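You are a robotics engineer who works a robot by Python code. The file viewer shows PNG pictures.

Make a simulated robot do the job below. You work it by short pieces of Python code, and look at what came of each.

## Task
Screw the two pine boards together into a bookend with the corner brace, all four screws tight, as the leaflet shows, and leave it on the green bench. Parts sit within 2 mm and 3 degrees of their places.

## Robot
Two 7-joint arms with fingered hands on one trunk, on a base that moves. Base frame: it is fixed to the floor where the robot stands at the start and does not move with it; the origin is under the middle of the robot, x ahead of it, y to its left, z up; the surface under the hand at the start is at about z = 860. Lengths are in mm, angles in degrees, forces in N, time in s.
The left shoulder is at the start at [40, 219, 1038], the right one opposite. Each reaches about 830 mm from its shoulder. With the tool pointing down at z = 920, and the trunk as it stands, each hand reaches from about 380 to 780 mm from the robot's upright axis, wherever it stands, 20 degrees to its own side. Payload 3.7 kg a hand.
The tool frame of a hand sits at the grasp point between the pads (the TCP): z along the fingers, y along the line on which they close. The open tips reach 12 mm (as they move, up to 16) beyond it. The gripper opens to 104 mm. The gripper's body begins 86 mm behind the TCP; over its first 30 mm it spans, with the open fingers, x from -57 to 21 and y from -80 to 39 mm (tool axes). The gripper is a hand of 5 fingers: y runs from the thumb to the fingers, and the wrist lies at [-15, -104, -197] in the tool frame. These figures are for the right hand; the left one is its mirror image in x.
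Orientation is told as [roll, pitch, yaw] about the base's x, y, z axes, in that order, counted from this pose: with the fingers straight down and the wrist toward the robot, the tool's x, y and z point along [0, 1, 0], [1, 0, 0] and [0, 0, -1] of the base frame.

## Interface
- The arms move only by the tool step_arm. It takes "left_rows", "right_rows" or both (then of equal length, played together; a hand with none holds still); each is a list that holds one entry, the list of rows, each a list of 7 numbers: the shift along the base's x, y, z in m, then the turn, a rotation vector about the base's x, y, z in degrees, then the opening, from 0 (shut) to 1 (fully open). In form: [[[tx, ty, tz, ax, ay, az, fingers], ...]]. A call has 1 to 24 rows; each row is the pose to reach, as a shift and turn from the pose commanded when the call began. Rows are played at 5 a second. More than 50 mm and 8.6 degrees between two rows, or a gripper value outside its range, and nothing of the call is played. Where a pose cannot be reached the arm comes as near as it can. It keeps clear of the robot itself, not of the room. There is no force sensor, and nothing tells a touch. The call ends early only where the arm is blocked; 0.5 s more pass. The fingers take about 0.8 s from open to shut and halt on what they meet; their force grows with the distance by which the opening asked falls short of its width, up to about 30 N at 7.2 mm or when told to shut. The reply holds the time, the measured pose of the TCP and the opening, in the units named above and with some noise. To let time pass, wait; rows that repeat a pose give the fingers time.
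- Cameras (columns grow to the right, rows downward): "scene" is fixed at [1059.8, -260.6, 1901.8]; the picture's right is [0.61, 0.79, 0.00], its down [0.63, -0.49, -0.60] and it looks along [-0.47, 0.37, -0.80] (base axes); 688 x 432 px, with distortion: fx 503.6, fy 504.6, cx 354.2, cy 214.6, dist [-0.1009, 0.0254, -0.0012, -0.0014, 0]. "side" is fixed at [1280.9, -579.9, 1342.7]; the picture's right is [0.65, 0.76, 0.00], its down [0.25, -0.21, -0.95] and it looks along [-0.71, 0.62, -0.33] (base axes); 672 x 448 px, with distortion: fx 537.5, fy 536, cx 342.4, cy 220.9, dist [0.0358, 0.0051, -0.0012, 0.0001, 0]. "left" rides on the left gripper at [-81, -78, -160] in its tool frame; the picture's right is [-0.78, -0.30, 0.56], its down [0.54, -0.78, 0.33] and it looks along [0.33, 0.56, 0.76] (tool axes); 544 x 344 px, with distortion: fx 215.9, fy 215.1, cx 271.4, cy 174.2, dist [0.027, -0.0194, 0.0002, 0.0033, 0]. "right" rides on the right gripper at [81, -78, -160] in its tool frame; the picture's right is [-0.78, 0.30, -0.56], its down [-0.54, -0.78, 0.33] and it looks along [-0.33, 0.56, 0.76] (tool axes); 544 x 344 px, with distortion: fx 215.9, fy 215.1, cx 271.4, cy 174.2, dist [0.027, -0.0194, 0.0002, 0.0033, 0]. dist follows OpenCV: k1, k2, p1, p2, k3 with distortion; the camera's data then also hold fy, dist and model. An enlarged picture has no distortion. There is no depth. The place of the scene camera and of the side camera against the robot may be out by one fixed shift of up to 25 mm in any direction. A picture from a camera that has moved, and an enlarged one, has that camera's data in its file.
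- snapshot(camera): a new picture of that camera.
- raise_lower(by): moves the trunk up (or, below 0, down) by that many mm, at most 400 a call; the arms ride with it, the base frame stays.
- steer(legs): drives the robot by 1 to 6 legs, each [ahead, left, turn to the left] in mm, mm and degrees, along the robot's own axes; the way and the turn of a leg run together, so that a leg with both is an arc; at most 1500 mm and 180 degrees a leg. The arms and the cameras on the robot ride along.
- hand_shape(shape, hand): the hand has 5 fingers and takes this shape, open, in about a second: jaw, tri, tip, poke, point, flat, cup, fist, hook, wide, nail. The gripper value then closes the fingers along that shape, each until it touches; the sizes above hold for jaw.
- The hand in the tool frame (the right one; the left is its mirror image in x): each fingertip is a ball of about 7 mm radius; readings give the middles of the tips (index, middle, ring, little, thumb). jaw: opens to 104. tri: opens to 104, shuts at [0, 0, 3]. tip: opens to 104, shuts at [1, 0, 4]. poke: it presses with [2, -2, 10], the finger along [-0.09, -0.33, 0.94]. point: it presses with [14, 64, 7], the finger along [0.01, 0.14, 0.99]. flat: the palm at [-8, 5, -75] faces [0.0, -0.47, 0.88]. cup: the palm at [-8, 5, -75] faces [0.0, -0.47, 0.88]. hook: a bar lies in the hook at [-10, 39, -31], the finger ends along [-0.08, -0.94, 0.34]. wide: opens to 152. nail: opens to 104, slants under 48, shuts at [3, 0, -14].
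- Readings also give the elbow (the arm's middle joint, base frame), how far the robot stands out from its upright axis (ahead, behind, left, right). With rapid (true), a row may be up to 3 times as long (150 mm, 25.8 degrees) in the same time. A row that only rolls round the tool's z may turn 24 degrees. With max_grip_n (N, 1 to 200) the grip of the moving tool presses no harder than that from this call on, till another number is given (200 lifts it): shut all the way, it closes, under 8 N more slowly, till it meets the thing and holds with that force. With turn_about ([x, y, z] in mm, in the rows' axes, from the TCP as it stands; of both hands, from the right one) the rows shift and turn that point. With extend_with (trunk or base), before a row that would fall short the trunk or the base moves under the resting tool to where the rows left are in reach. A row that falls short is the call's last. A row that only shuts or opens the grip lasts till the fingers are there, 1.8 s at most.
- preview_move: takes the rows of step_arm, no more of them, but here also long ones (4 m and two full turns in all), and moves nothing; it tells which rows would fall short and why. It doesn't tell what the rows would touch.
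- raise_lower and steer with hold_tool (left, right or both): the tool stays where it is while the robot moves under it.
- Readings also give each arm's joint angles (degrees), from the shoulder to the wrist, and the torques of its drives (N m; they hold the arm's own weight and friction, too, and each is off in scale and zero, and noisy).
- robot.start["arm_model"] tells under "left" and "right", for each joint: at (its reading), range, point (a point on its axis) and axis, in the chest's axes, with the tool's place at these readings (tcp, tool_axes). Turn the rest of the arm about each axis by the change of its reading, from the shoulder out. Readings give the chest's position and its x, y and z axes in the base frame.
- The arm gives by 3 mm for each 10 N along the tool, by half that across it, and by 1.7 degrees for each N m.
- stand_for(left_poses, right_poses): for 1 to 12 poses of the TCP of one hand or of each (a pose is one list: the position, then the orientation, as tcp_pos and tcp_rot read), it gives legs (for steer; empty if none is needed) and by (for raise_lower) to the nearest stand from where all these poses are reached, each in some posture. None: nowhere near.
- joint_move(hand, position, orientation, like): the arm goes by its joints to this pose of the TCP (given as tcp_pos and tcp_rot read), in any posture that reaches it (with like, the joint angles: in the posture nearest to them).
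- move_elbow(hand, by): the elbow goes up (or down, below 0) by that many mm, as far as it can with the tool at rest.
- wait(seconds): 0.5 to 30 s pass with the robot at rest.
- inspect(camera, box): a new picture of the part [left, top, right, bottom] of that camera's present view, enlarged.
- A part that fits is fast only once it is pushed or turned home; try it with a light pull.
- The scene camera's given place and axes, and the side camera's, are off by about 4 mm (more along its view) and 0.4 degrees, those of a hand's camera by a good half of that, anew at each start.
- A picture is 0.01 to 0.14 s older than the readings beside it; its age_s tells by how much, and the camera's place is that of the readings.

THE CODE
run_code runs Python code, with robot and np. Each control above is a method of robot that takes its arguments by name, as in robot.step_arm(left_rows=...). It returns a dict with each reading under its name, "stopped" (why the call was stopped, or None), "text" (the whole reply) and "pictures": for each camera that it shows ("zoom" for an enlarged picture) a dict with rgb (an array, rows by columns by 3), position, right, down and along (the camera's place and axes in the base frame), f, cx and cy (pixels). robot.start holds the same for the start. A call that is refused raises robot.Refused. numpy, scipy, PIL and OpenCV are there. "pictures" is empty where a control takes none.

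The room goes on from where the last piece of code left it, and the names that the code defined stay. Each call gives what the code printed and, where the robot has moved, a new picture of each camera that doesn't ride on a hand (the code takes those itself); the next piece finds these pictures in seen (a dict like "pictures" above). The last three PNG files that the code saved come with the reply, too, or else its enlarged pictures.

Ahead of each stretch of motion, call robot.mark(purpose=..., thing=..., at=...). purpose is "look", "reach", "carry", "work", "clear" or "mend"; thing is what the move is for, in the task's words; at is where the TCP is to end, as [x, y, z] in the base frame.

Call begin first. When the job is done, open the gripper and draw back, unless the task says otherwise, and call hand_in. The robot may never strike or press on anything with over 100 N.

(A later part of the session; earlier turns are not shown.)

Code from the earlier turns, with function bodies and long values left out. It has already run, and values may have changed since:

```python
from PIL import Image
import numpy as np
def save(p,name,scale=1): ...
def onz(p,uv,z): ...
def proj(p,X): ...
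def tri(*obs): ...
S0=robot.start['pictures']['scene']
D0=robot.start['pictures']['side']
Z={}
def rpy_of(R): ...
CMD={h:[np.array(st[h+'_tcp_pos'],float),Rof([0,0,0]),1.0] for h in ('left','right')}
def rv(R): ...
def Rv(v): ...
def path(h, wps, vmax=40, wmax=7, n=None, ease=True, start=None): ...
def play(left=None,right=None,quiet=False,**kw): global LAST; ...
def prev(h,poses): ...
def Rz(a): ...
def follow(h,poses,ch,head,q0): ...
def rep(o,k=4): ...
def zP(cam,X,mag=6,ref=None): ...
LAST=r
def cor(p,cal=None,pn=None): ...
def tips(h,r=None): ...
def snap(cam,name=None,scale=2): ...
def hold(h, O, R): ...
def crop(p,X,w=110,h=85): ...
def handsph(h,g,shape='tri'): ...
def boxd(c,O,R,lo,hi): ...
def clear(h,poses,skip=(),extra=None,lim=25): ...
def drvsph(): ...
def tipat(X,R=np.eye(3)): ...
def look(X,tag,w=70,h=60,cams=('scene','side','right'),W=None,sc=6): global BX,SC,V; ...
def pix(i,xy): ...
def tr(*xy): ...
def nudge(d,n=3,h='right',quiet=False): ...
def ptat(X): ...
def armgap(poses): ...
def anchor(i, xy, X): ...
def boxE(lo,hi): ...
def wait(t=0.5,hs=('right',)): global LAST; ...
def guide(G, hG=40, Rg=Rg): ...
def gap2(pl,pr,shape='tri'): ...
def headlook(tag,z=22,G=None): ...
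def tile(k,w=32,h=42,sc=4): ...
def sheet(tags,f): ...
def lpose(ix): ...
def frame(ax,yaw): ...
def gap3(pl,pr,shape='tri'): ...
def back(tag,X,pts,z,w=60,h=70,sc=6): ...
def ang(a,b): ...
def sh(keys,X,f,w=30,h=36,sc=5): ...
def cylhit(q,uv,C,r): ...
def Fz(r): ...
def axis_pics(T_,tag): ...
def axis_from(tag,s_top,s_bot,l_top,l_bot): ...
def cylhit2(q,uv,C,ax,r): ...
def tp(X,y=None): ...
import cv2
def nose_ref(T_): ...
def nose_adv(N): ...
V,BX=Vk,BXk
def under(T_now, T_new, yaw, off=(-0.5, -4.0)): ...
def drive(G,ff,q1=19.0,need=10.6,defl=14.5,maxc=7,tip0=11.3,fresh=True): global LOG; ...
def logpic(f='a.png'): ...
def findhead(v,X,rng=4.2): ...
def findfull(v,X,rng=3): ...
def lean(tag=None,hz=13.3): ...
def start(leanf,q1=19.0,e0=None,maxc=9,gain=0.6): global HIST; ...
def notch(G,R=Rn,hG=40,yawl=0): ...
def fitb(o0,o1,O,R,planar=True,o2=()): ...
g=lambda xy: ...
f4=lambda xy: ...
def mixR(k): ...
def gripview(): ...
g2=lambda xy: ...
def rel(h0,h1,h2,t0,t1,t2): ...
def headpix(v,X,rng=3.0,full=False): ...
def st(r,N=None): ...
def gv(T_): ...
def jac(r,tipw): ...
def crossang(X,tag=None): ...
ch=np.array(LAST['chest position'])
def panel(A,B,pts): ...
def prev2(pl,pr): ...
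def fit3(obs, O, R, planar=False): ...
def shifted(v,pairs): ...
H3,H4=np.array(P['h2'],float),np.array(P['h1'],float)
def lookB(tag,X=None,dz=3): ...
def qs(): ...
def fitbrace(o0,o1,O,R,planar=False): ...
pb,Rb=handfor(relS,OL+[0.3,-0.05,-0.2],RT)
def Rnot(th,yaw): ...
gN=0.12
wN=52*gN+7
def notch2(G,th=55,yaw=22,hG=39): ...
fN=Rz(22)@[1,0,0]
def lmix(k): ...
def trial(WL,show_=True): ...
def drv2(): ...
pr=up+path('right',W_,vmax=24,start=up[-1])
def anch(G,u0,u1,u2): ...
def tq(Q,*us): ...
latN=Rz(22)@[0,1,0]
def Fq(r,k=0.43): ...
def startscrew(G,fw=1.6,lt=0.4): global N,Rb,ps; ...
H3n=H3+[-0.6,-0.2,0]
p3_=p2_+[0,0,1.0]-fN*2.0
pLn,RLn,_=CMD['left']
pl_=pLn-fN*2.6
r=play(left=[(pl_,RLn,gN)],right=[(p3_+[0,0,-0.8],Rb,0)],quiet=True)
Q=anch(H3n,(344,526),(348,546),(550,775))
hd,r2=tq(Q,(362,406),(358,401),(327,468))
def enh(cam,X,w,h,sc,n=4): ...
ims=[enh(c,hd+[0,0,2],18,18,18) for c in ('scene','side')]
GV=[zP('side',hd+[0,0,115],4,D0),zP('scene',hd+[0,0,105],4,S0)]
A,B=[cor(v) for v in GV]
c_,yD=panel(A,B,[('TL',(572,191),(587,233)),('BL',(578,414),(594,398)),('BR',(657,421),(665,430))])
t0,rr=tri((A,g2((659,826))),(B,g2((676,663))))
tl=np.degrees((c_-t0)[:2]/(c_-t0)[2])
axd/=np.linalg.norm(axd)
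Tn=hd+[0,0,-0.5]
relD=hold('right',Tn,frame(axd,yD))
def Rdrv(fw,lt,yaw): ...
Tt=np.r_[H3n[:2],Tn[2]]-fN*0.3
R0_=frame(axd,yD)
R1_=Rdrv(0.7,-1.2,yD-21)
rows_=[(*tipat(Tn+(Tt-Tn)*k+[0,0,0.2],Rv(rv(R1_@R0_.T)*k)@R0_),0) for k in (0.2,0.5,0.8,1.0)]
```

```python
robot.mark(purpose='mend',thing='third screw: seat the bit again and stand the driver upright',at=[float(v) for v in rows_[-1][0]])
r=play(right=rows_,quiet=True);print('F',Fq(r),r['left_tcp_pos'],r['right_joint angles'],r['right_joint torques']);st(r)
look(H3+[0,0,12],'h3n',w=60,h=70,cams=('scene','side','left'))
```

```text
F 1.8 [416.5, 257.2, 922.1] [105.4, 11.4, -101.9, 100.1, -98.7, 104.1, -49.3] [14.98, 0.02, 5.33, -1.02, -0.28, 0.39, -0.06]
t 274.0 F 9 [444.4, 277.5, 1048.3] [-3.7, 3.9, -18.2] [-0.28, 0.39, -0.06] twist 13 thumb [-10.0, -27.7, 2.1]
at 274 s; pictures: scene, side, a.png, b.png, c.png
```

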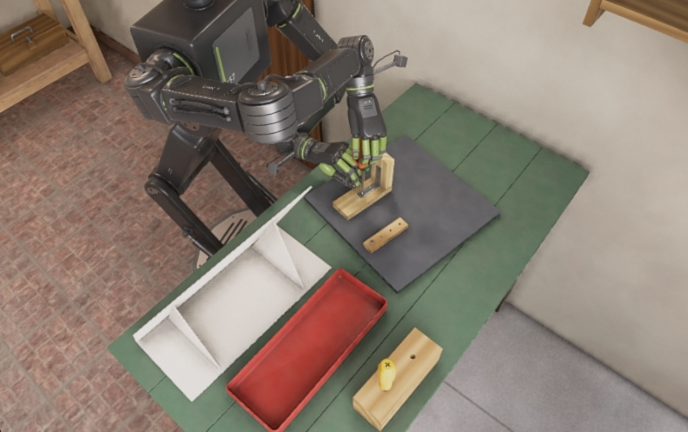

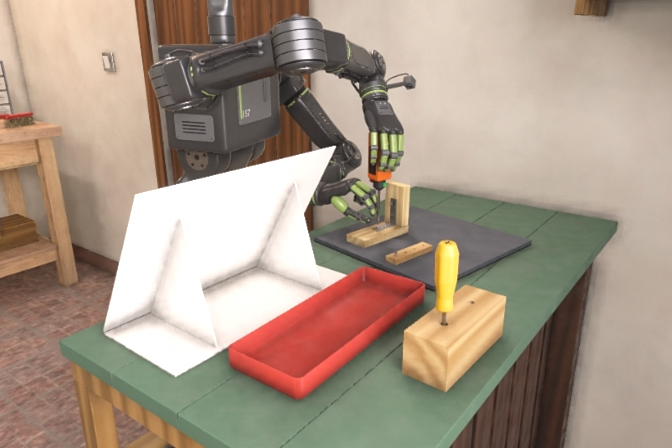

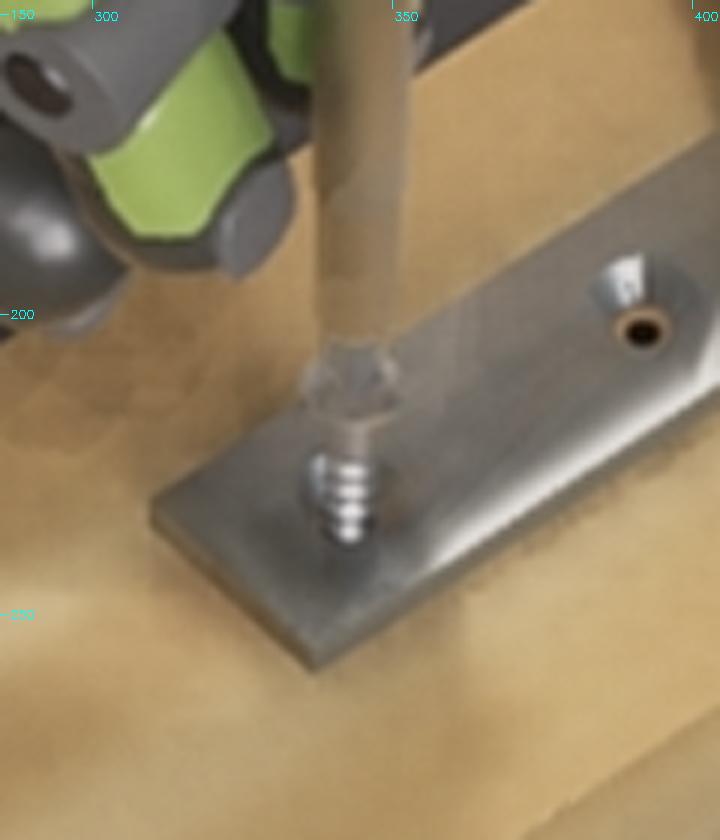

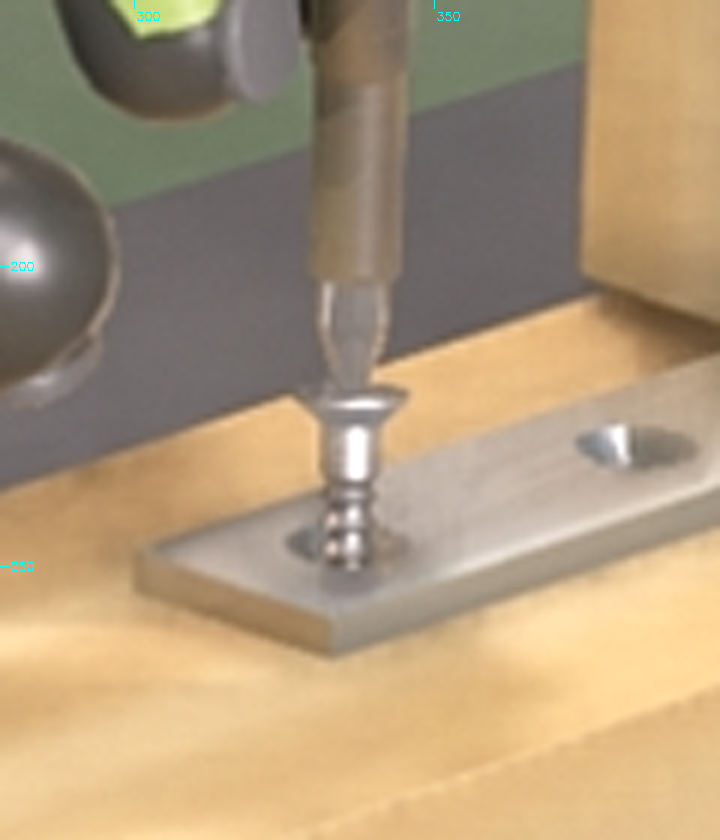

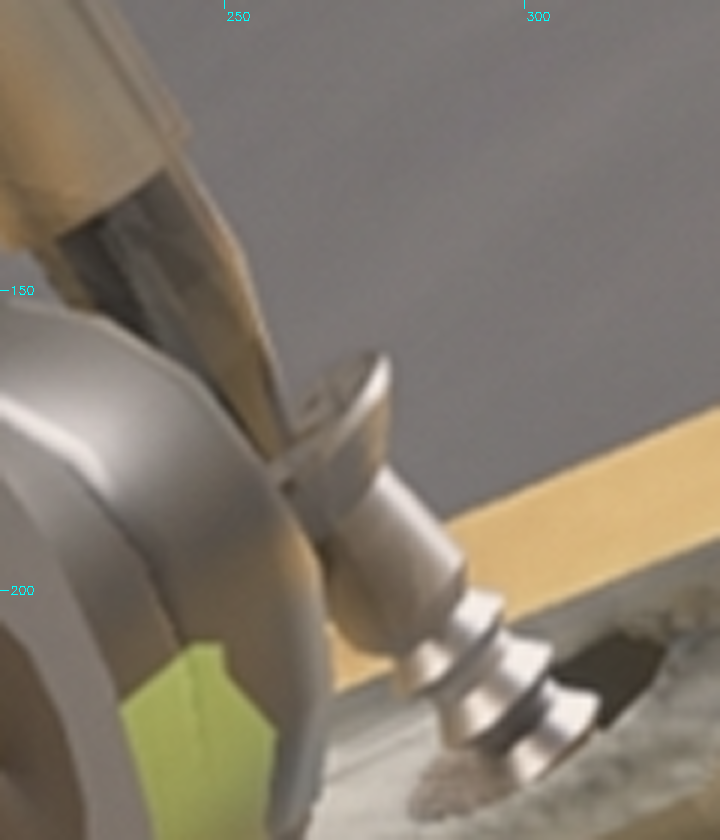

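```python
import inspect as _i
print('H3',H3,'H3n',H3n, 'tip', CMD['right'][0]+CMD['right'][1]@relD[0])
look(H3n+[0,0,9],'h3o',w=40,h=45,cams=('scene','side','left'),sc=8)
```

```text
H3 [437.06 263.74 890.41] H3n [436.46 263.54 890.41] tip [436.18 263.43 903.44]
at 274 s; pictures: a.png, b.png, c.png
```

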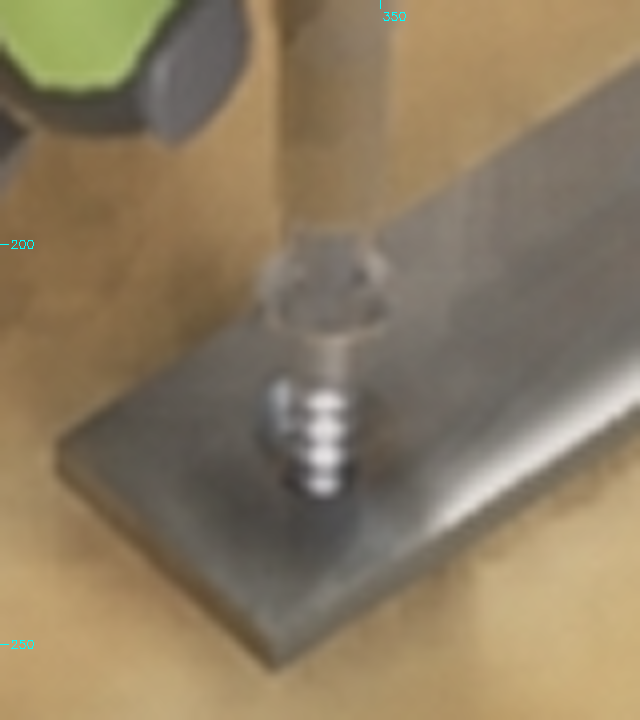

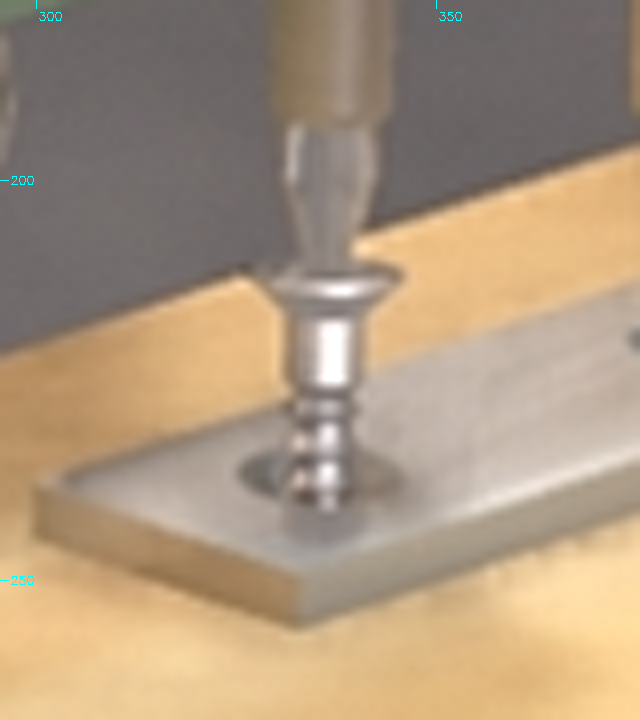

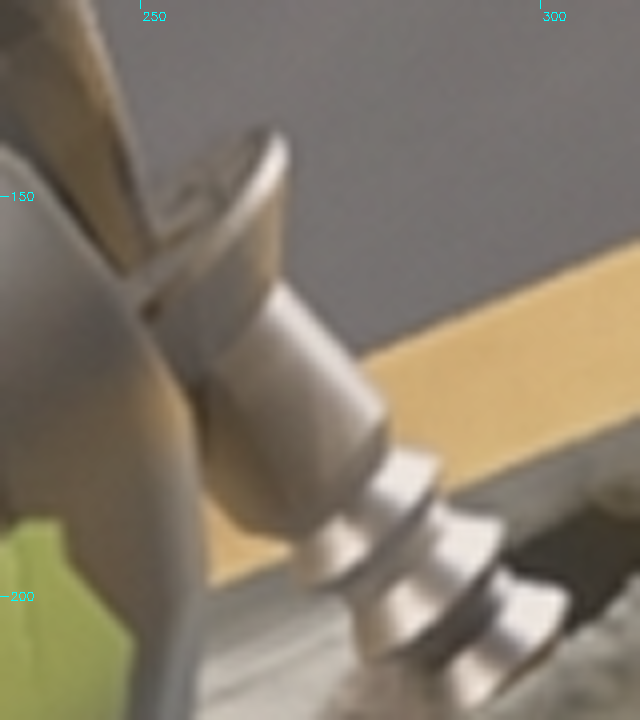

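```python
pl=snap('left'); save(pl,'a.png',2)
p=zP('scene',H3n+[0,0,30],5,S0); save(p,'b.png',1.6)
p=zP('side',H3n+[0,0,40],5,D0); save(p,'c.png',1.6)
print(tips('left')); print({k:LAST[k] for k in LAST if k.startswith('right') or k.startswith('left')})
```

```text
[[429.11 253.2  931.05]
 [424.35 268.64 931.23]
 [360.43 261.81 948.44]
 [351.75 269.96 951.24]
 [410.67 255.52 908.99]]
{'left_tcp_pos': [416.5, 257.2, 922.1], 'left_tcp_rot': [0.1, -54.9, 21.8], 'left_width': 13.6, 'left_shape': 'tri', 'left_fingertips': [[-8.4, 13.2, 3.2], [7.7, 14.1, 4.2], [25.2, -7.4, -56.3], [36.0, -8.0, -62.0], [0.6, -14.2, 2.6]], 'left_joint angles': [37.2, 15.8, -97.5, 108.7, -57.2, -90.7, 91.9], 'left_joint torques': [5.59, -2.5, 3.65, 4.02, -0.81, 0.1, -0.02], 'left_elbow': [88.1, 455.4, 976.6], 'right_tcp_pos': [444.4, 277.5, 1048.3], 'right_tcp_rot': [-3.7, 3.9, -18.2], 'right_width': 29.3, 'right_shape': 'jaw', 'right_fingertips': [[7.6, 21.0, 3.2], [-10.8, 26.2, 3.9], [-28.3, 29.1, 0.2], [-42.7, 20.8, -11.9], [-10.0, -27.7, 2.1]], 'right_joint angles': [105.4, 11.4, -101.9, 100.1, -98.7, 104.1, -49.3], 'right_joint torques': [14.98, 0.02, 5.33, -1.02, -0.28, 0.39, -0.06], 'right_elbow': [455.4, 30.5, 1304.0], "right joints allow a turn about the tool's z of": [250.0, -100.0]}
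at 274 s; pictures: a.png, b.png, c.png
```

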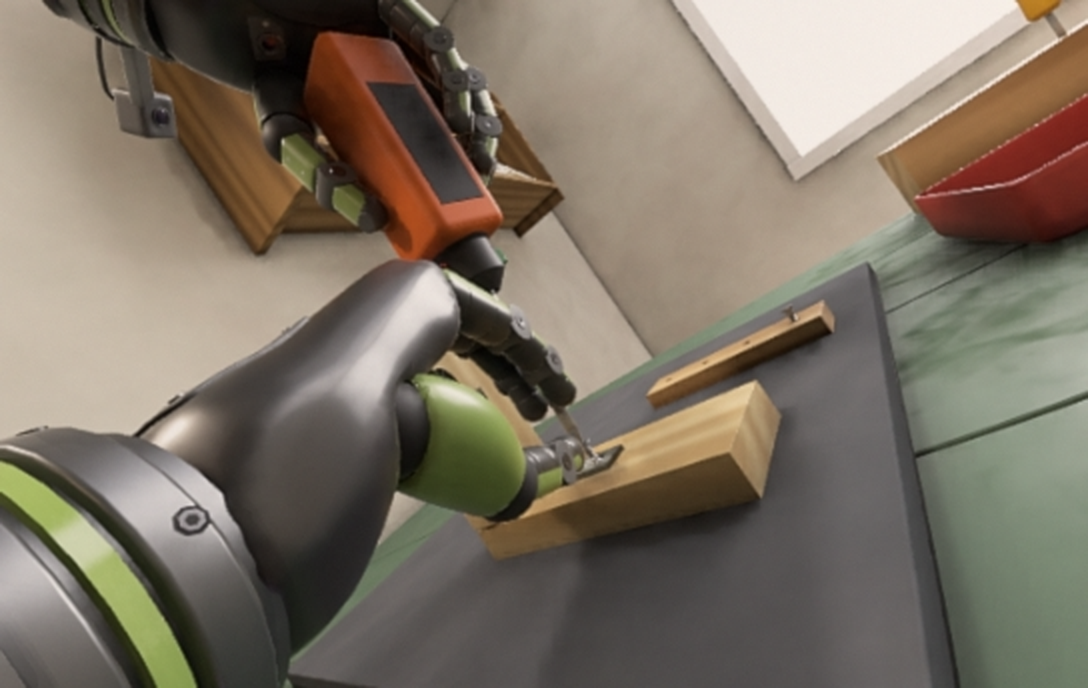

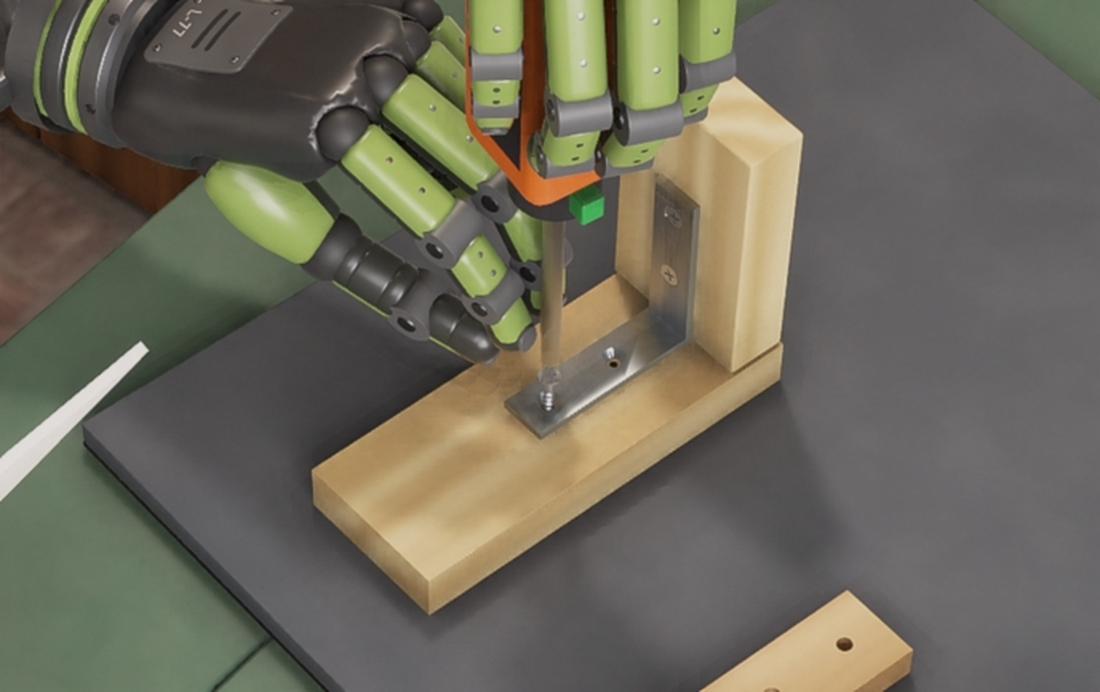

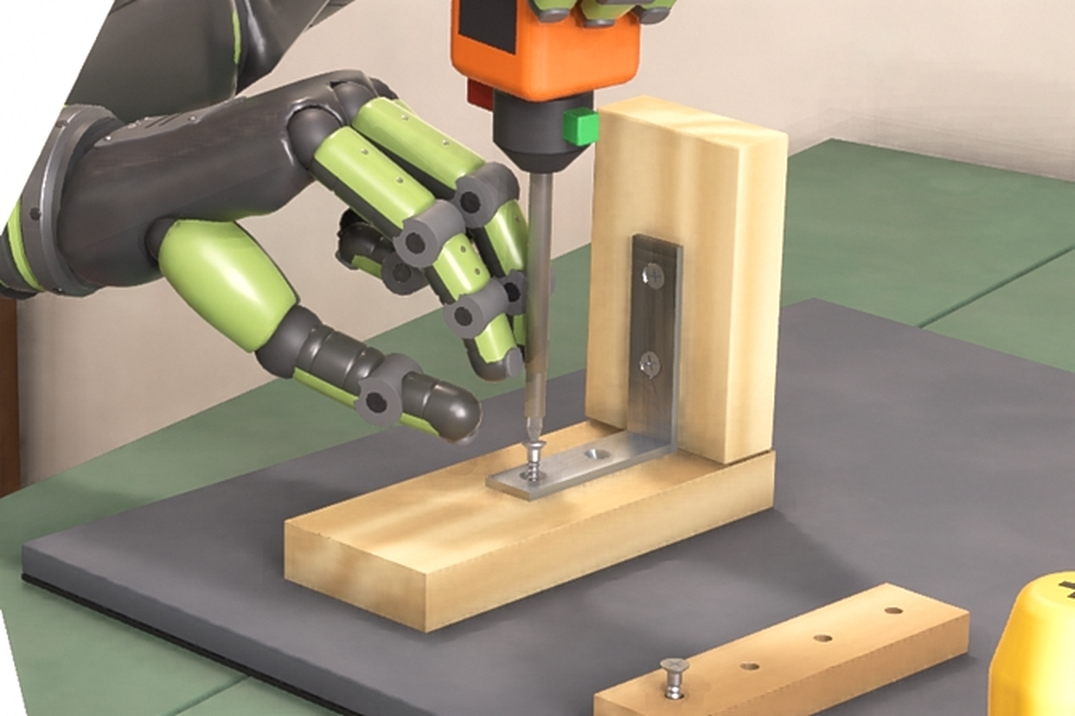

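```python
Xh=H3n+[-1,1.3,14]
e1=enh('scene',Xh,18,20,14,n=8); e2=enh('side',Xh,18,20,14,n=8)
print(type(e1), getattr(e1,'shape',None))
Image.fromarray(np.hstack([e1,e2])).save('a.png')
pr=snap('right'); save(pr,'b.png',2); print(proj(pr,Xh))
```

```text
<class 'tuple'> None
Traceback (most recent call last):
  File "code259", line 4, in <module>
    Image.fromarray(np.hstack([e1,e2])).save('a.png')
                    ~~~~~~~~~^^^^^^^^^
ValueError: setting an array element with a sequence. The requested array has an inhomogeneous shape after 1 dimensions. The detected shape was (3,) + inhomogeneous part.
at 274 s; pictures: 1103_zoom.png, 1104_zoom.png, 1105_zoom.png
```

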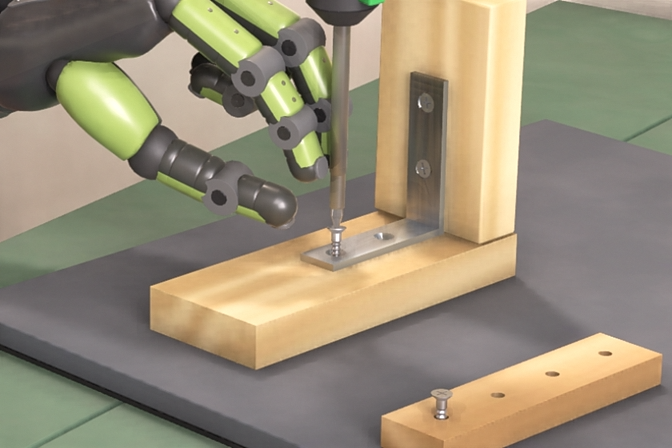

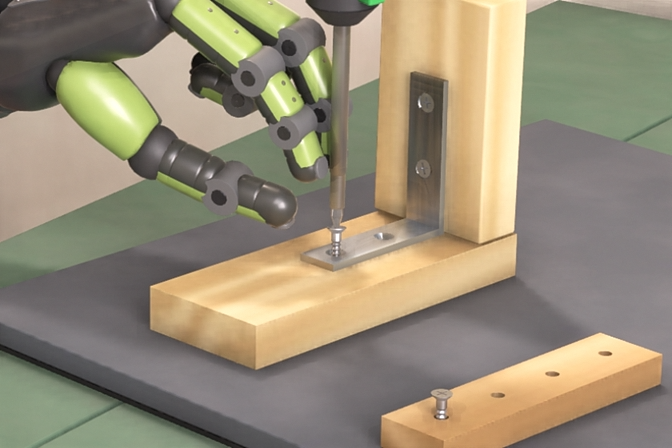

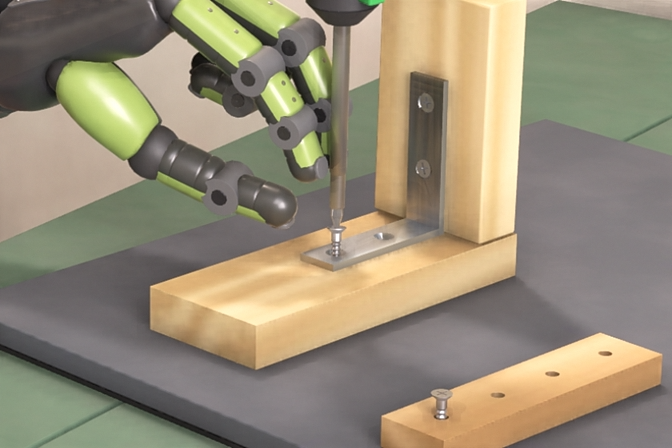

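```python
print([type(x) for x in e1])
im=lambda e:[x for x in e if isinstance(x,np.ndarray) and x.ndim>=2][0]
Image.fromarray(np.hstack([im(e1),im(e2)])).save('a.png')
pr=snap('right'); save(pr,'b.png',2); print(proj(pr,Xh))
```

```text
[<class 'numpy.ndarray'>, <class 'dict'>, <class 'tuple'>]
[[215.91 231.61]]
at 274 s; pictures: a.png, b.png
```

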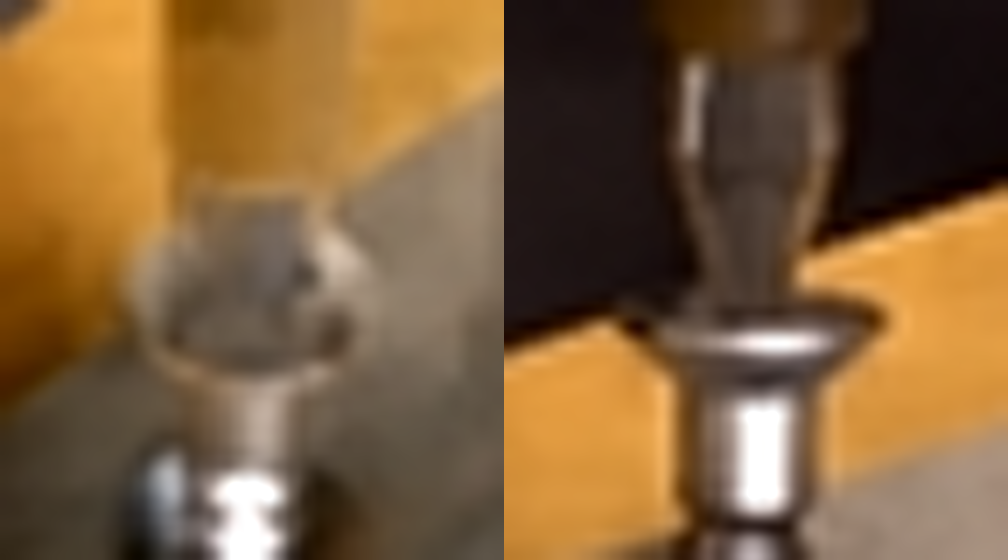

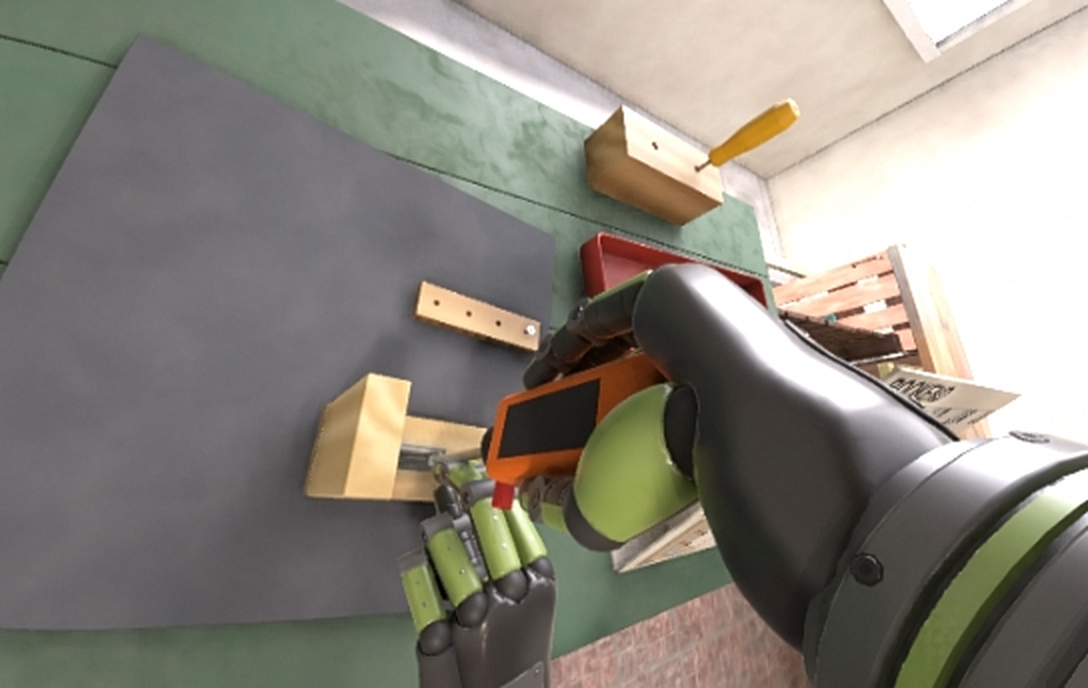

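```python
look(H3n+[0,0,15],'h3o',w=60,h=45,cams=('right',),sc=8)
```

```text
at 274 s; pictures: a.png
```

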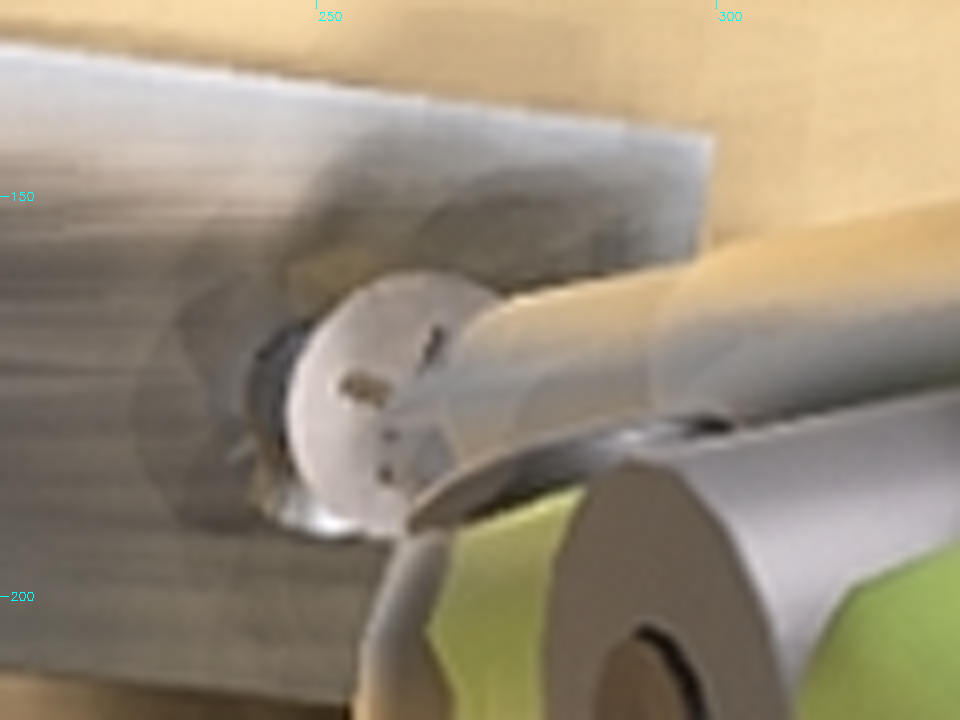

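```python
p=cor(V[0])
c=onz(p,pix(0,(412,405)),904)
for u in [(345,385),(438,333),(385,477)]:
    q=onz(p,pix(0,u),904); d=q-c; print(u, np.degrees(np.arctan2(d[1],d[0])).round(1), np.linalg.norm(d).round(2))
a=onz(p,pix(0,(0,45)),893); b=onz(p,pix(0,(712,135)),893); d=a-b; print('brace edge az',np.degrees(np.arctan2(d[1],d[0])), b, c, p['position'])
e=enh('right',H3n+[0,0,15],22,22,18,n=6); Image.fromarray(im(e)).save('a.png')
```

```text
(345, 385) 82.8 2.19
(438, 333) -10.8 2.21
(385, 477) 168.4 2.2
brace edge az 92.26432291959041 [445.84 252.55 893.  ] [435.21 265.15 904.  ] [ 405.3   384.21 1208.38]
at 274 s; pictures: a.png
```

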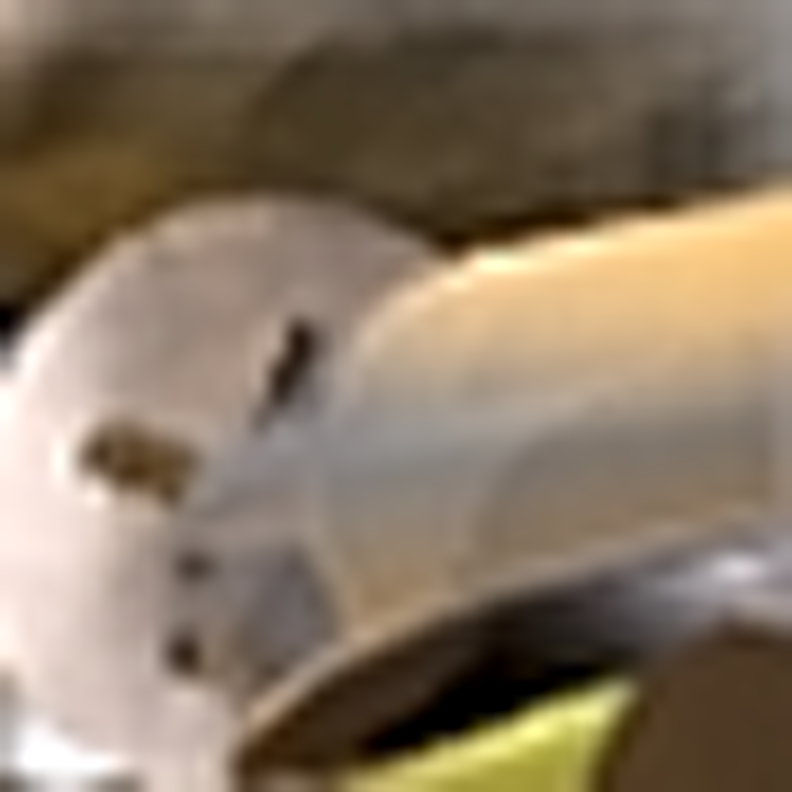

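```python
Tc=CMD['right'][0]+CMD['right'][1]@relD[0]
Rc0=CMD['right'][1]@relD[1]
Tn=Tc-1.4*latN-0.2*fN+[0,0,-0.5]
pos,R=tipat(Tn,Rdrv(0.7,-1.2,-12))
print(Tc,Tn,pos,rpy_of(R), rpy_of(CMD['right'][1]))
rows_=path('right',[(pos,R,0)],vmax=10,wmax=4)
print(len(rows_)); print(prev('right',rows_))
```

```text
[436.18 263.43 903.44] [436.52 262.05 902.94] [ 448.12  272.62 1045.78] [ -4.09   3.99 -29.55] [ -3.82   3.92 -18.15]
5
every row is in reach
right fingertips at the last pose, as now bent (base frame): [[469.0, 270.0, 1041.0], [464.0, 251.0, 1042.0], [458.0, 234.0, 1047.0], [445.0, 226.0, 1061.0], [418.0, 278.0, 1048.0]]
{'stopped': None, 'text': 'every row is in reach\nright fingertips at the last pose, as now bent (base frame): [[469.0, 270.0, 1041.0], [464.0, 251.0, 1042.0], [458.0, 234.0, 1047.0], [445.0, 226.0, 1061.0], [418.0, 278.0, 1048.0]]', 'every row is in reach': '', 'right fingertips at the last pose, as now bent (base frame)': [[469.0, 270.0, 1041.0], [464.0, 251.0, 1042.0], [458.0, 234.0, 1047.0], [445.0, 226.0, 1061.0], [418.0, 278.0, 1048.0]], 'pictures': {}}
at 274 s; pictures: scene, side
```

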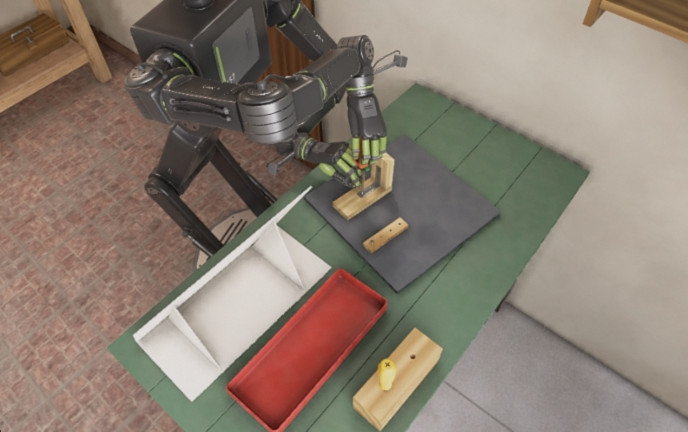

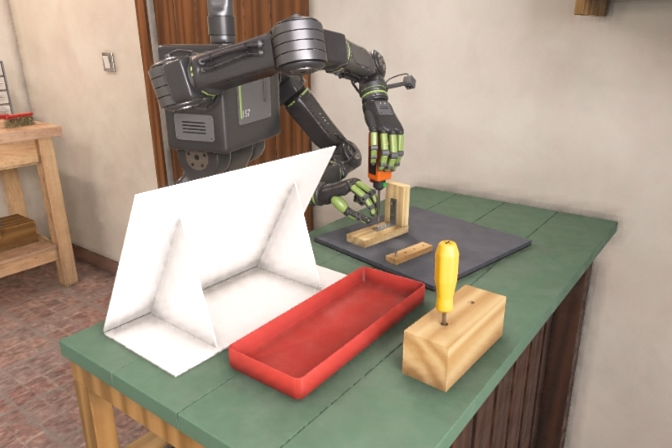

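```python
robot.mark(purpose='work',thing='third screw',at=[float(v) for v in pos])
r=play(right=rows_,quiet=True)
print(r['time_s'],'F',Fq(r),r['right_tcp_pos'],r['right_tcp_rot'])
def look4(X,tag):
    ims=[]
    for cam,w,h,sc in (('scene',20,28,12),('side',20,28,12),('left',42,42,8),('right',30,30,11)):
        p=zP(cam,X,6,{'scene':S0,'side':D0}.get(cam))
        Z[tag+cam]=p
        b=crop(p,X,w,h)
        a=Image.fromarray(p['rgb']).crop(b).resize(((b[2]-b[0])*sc,(b[3]-b[1])*sc),Image.BICUBIC)
        ims.append((cam,p,b,sc,np.array(a)))
    global L4
    L4=ims
    Hh=max(i[4].shape[0] for i in ims)
    pad=lambda a:np.pad(a,((0,Hh-a.shape[0]),(0,0),(0,0)))
    Image.fromarray(np.hstack([pad(ims[0][4]),pad(ims[1][4])])).save('a.png')
    Image.fromarray(pad(ims[2][4])).save('b.png')
    Image.fromarray(pad(ims[3][4])).save('c.png')
look4(H3n+[0,0,10],'h3p')
```

```text
275.3 F 1.3 [446.6, 274.0, 1047.9] [-4.1, 4.1, -29.3]
at 275 s; pictures: scene, side, a.png, b.png, c.png
```

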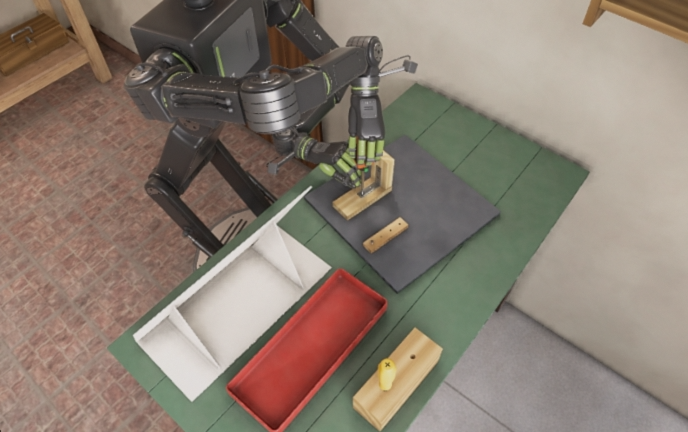

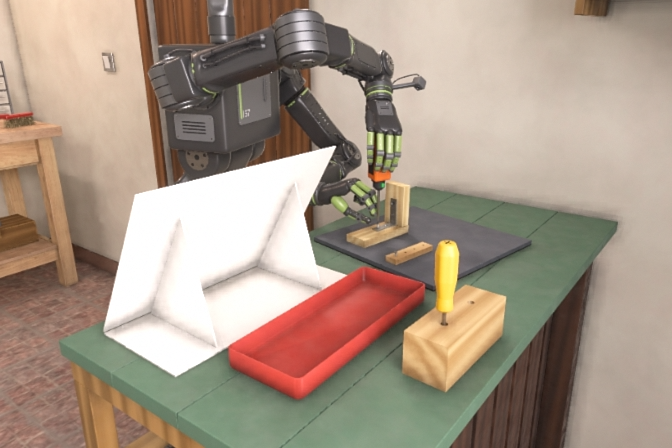

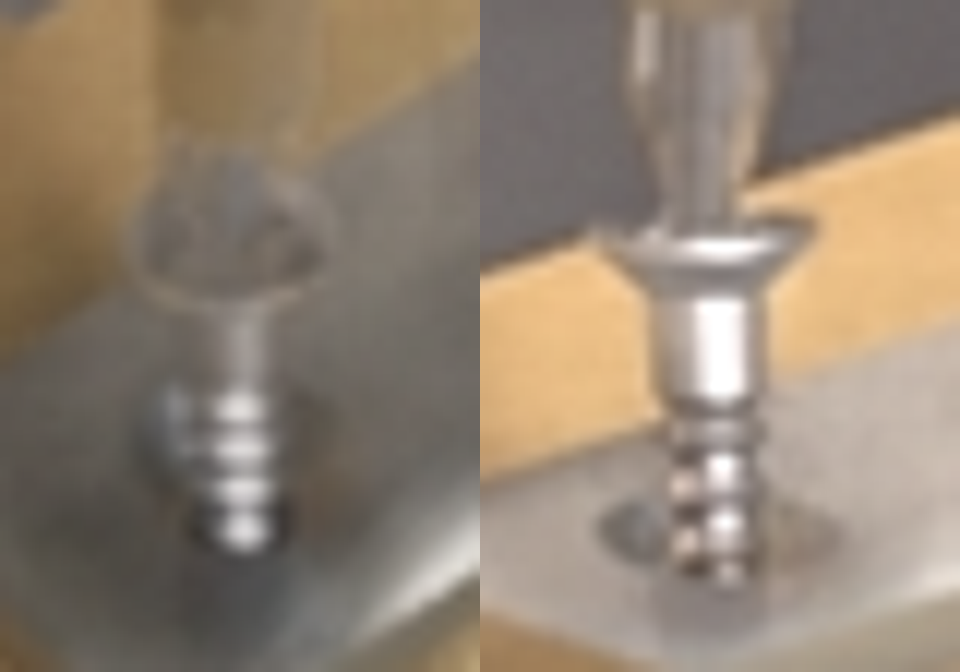

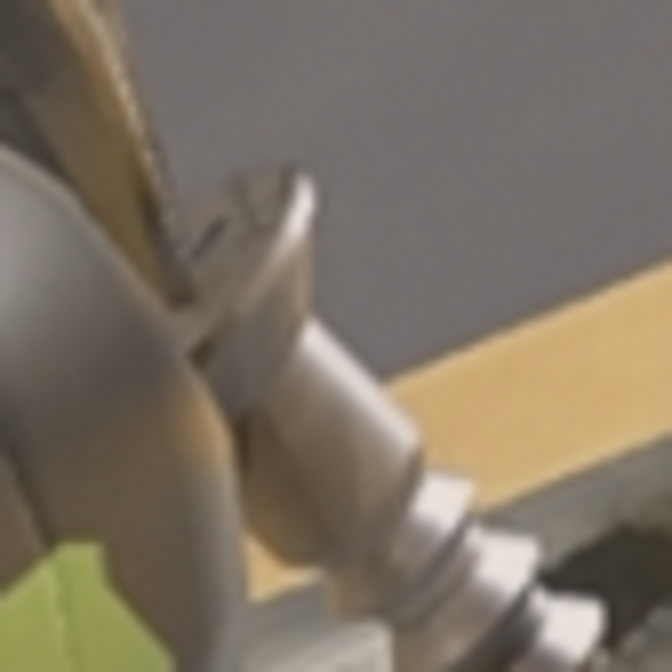

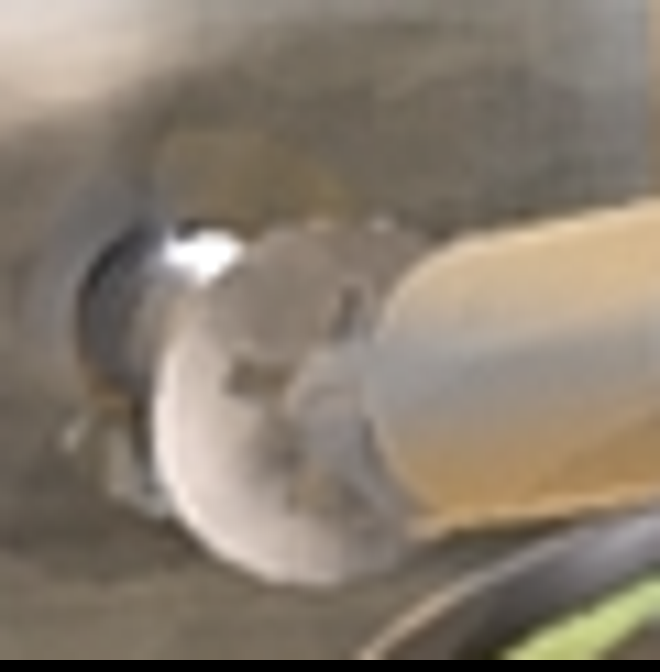

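```python
def px4(i,u):
    cam,p,b,sc,a=L4[i]
    x,y=u
    if i==1: x-=L4[0][4].shape[1]
    return (b[0]+(x+0.5)/sc-0.5, b[1]+(y+0.5)/sc-0.5)
def t4(u0,u1):
    return tri((cor(L4[0][1]),px4(0,u0)),(cor(L4[1][1]),px4(1,u1)))
def over4(pts):
    out=[]
    for i,(cam,p,b,sc,a) in enumerate(L4):
        a=a.copy(); uv=proj(cor(p),np.array(pts))
        for q in uv:
            cv2.circle(a,(int(round((q[0]-b[0]+0.5)*sc-0.5)),int(round((q[1]-b[1]+0.5)*sc-0.5))),2,(255,0,0),-1)
        out.append(a)
    Hh=max(o.shape[0] for o in out); pad=lambda a:np.pad(a,((0,Hh-a.shape[0]),(0,0),(0,0)))
    Image.fromarray(np.hstack([pad(out[0]),pad(out[1])])).save('a.png'); Image.fromarray(out[2]).save('b.png'); Image.fromarray(out[3]).save('c.png')
def ring(c,ax,r,n=24):
    F_=frame(np.array(ax,float)/np.linalg.norm(ax),0); t=np.linspace(0,2*np.pi,n,endpoint=False)
    return [np.array(c)+r*(np.cos(a)*F_[:,0]+np.sin(a)*F_[:,1]) for a in t]
hd=t4((232,235),(705,228)); print(hd)
hd=hd[0] if isinstance(hd,tuple) else hd
d=hd-H3n; print('head rel',d,'fwd',d@fN,'lat',d@latN)
ax=hd-(H3n+[0,0,-1.5])
over4(ring(hd,ax,3.8)+ring(H3n+[0,0,2.5],[0,0,1],4.0)+[hd,H3n,H3n+[0,0,2.5]])
```

```text
(array([433.98, 264.37, 903.58]), [0.0, 0.0])
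head rel [-2.48  0.83 13.16] fwd -1.9878240621009016 lat 1.6937710951390157
at 275 s; pictures: a.png, b.png, c.png
```

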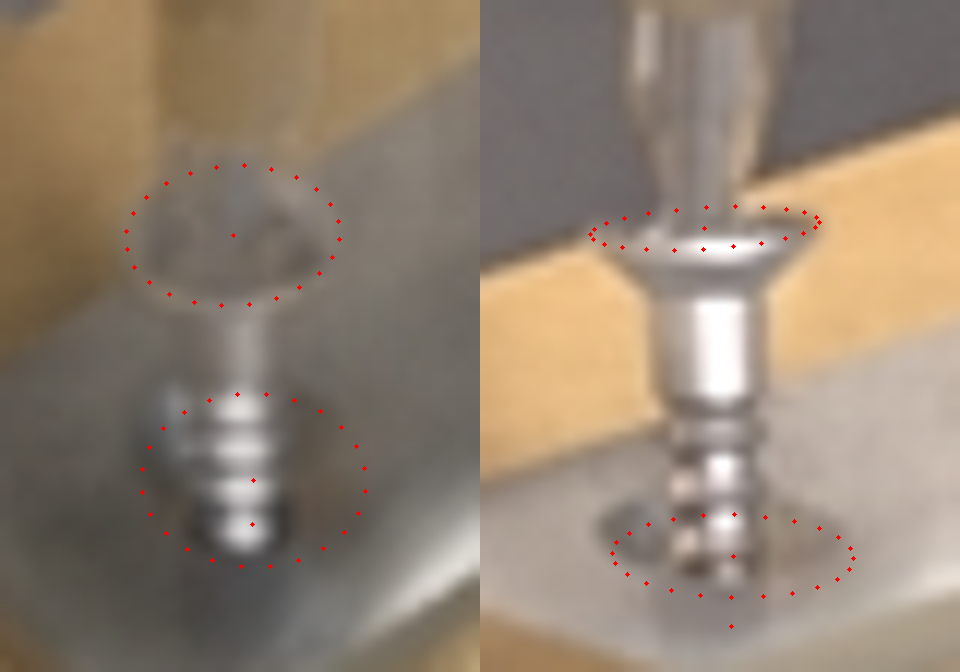

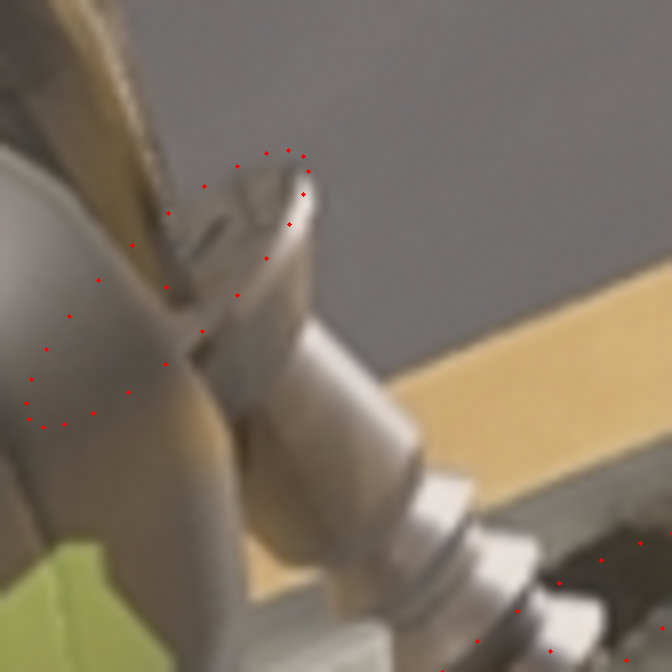

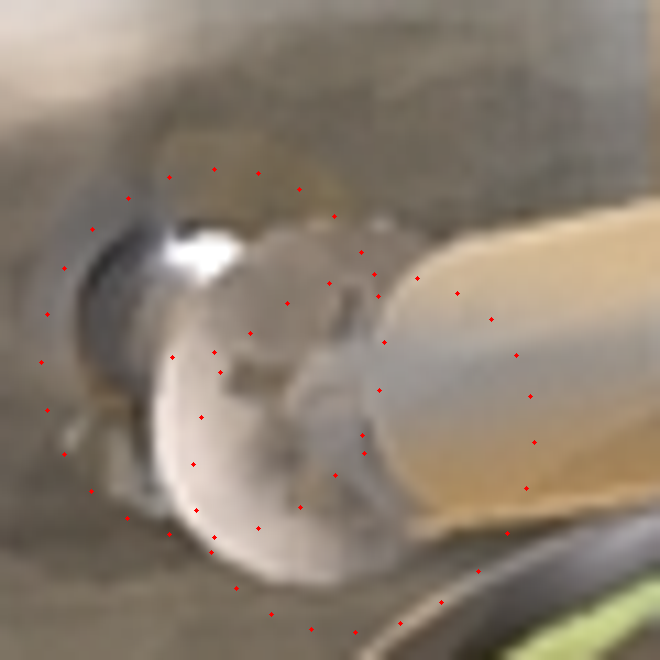

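```python
print(notch2(H3n,55,22)[0], CMD['left'][0], wN)
look(np.array([428,262,940.]),'h3q',w=65,h=75,cams=('scene','side','right'),sc=6)
```

```text
[420.89 256.93 920.75] [418.77 256.13 920.75] 13.24
at 275 s; pictures: a.png, b.png, c.png
```

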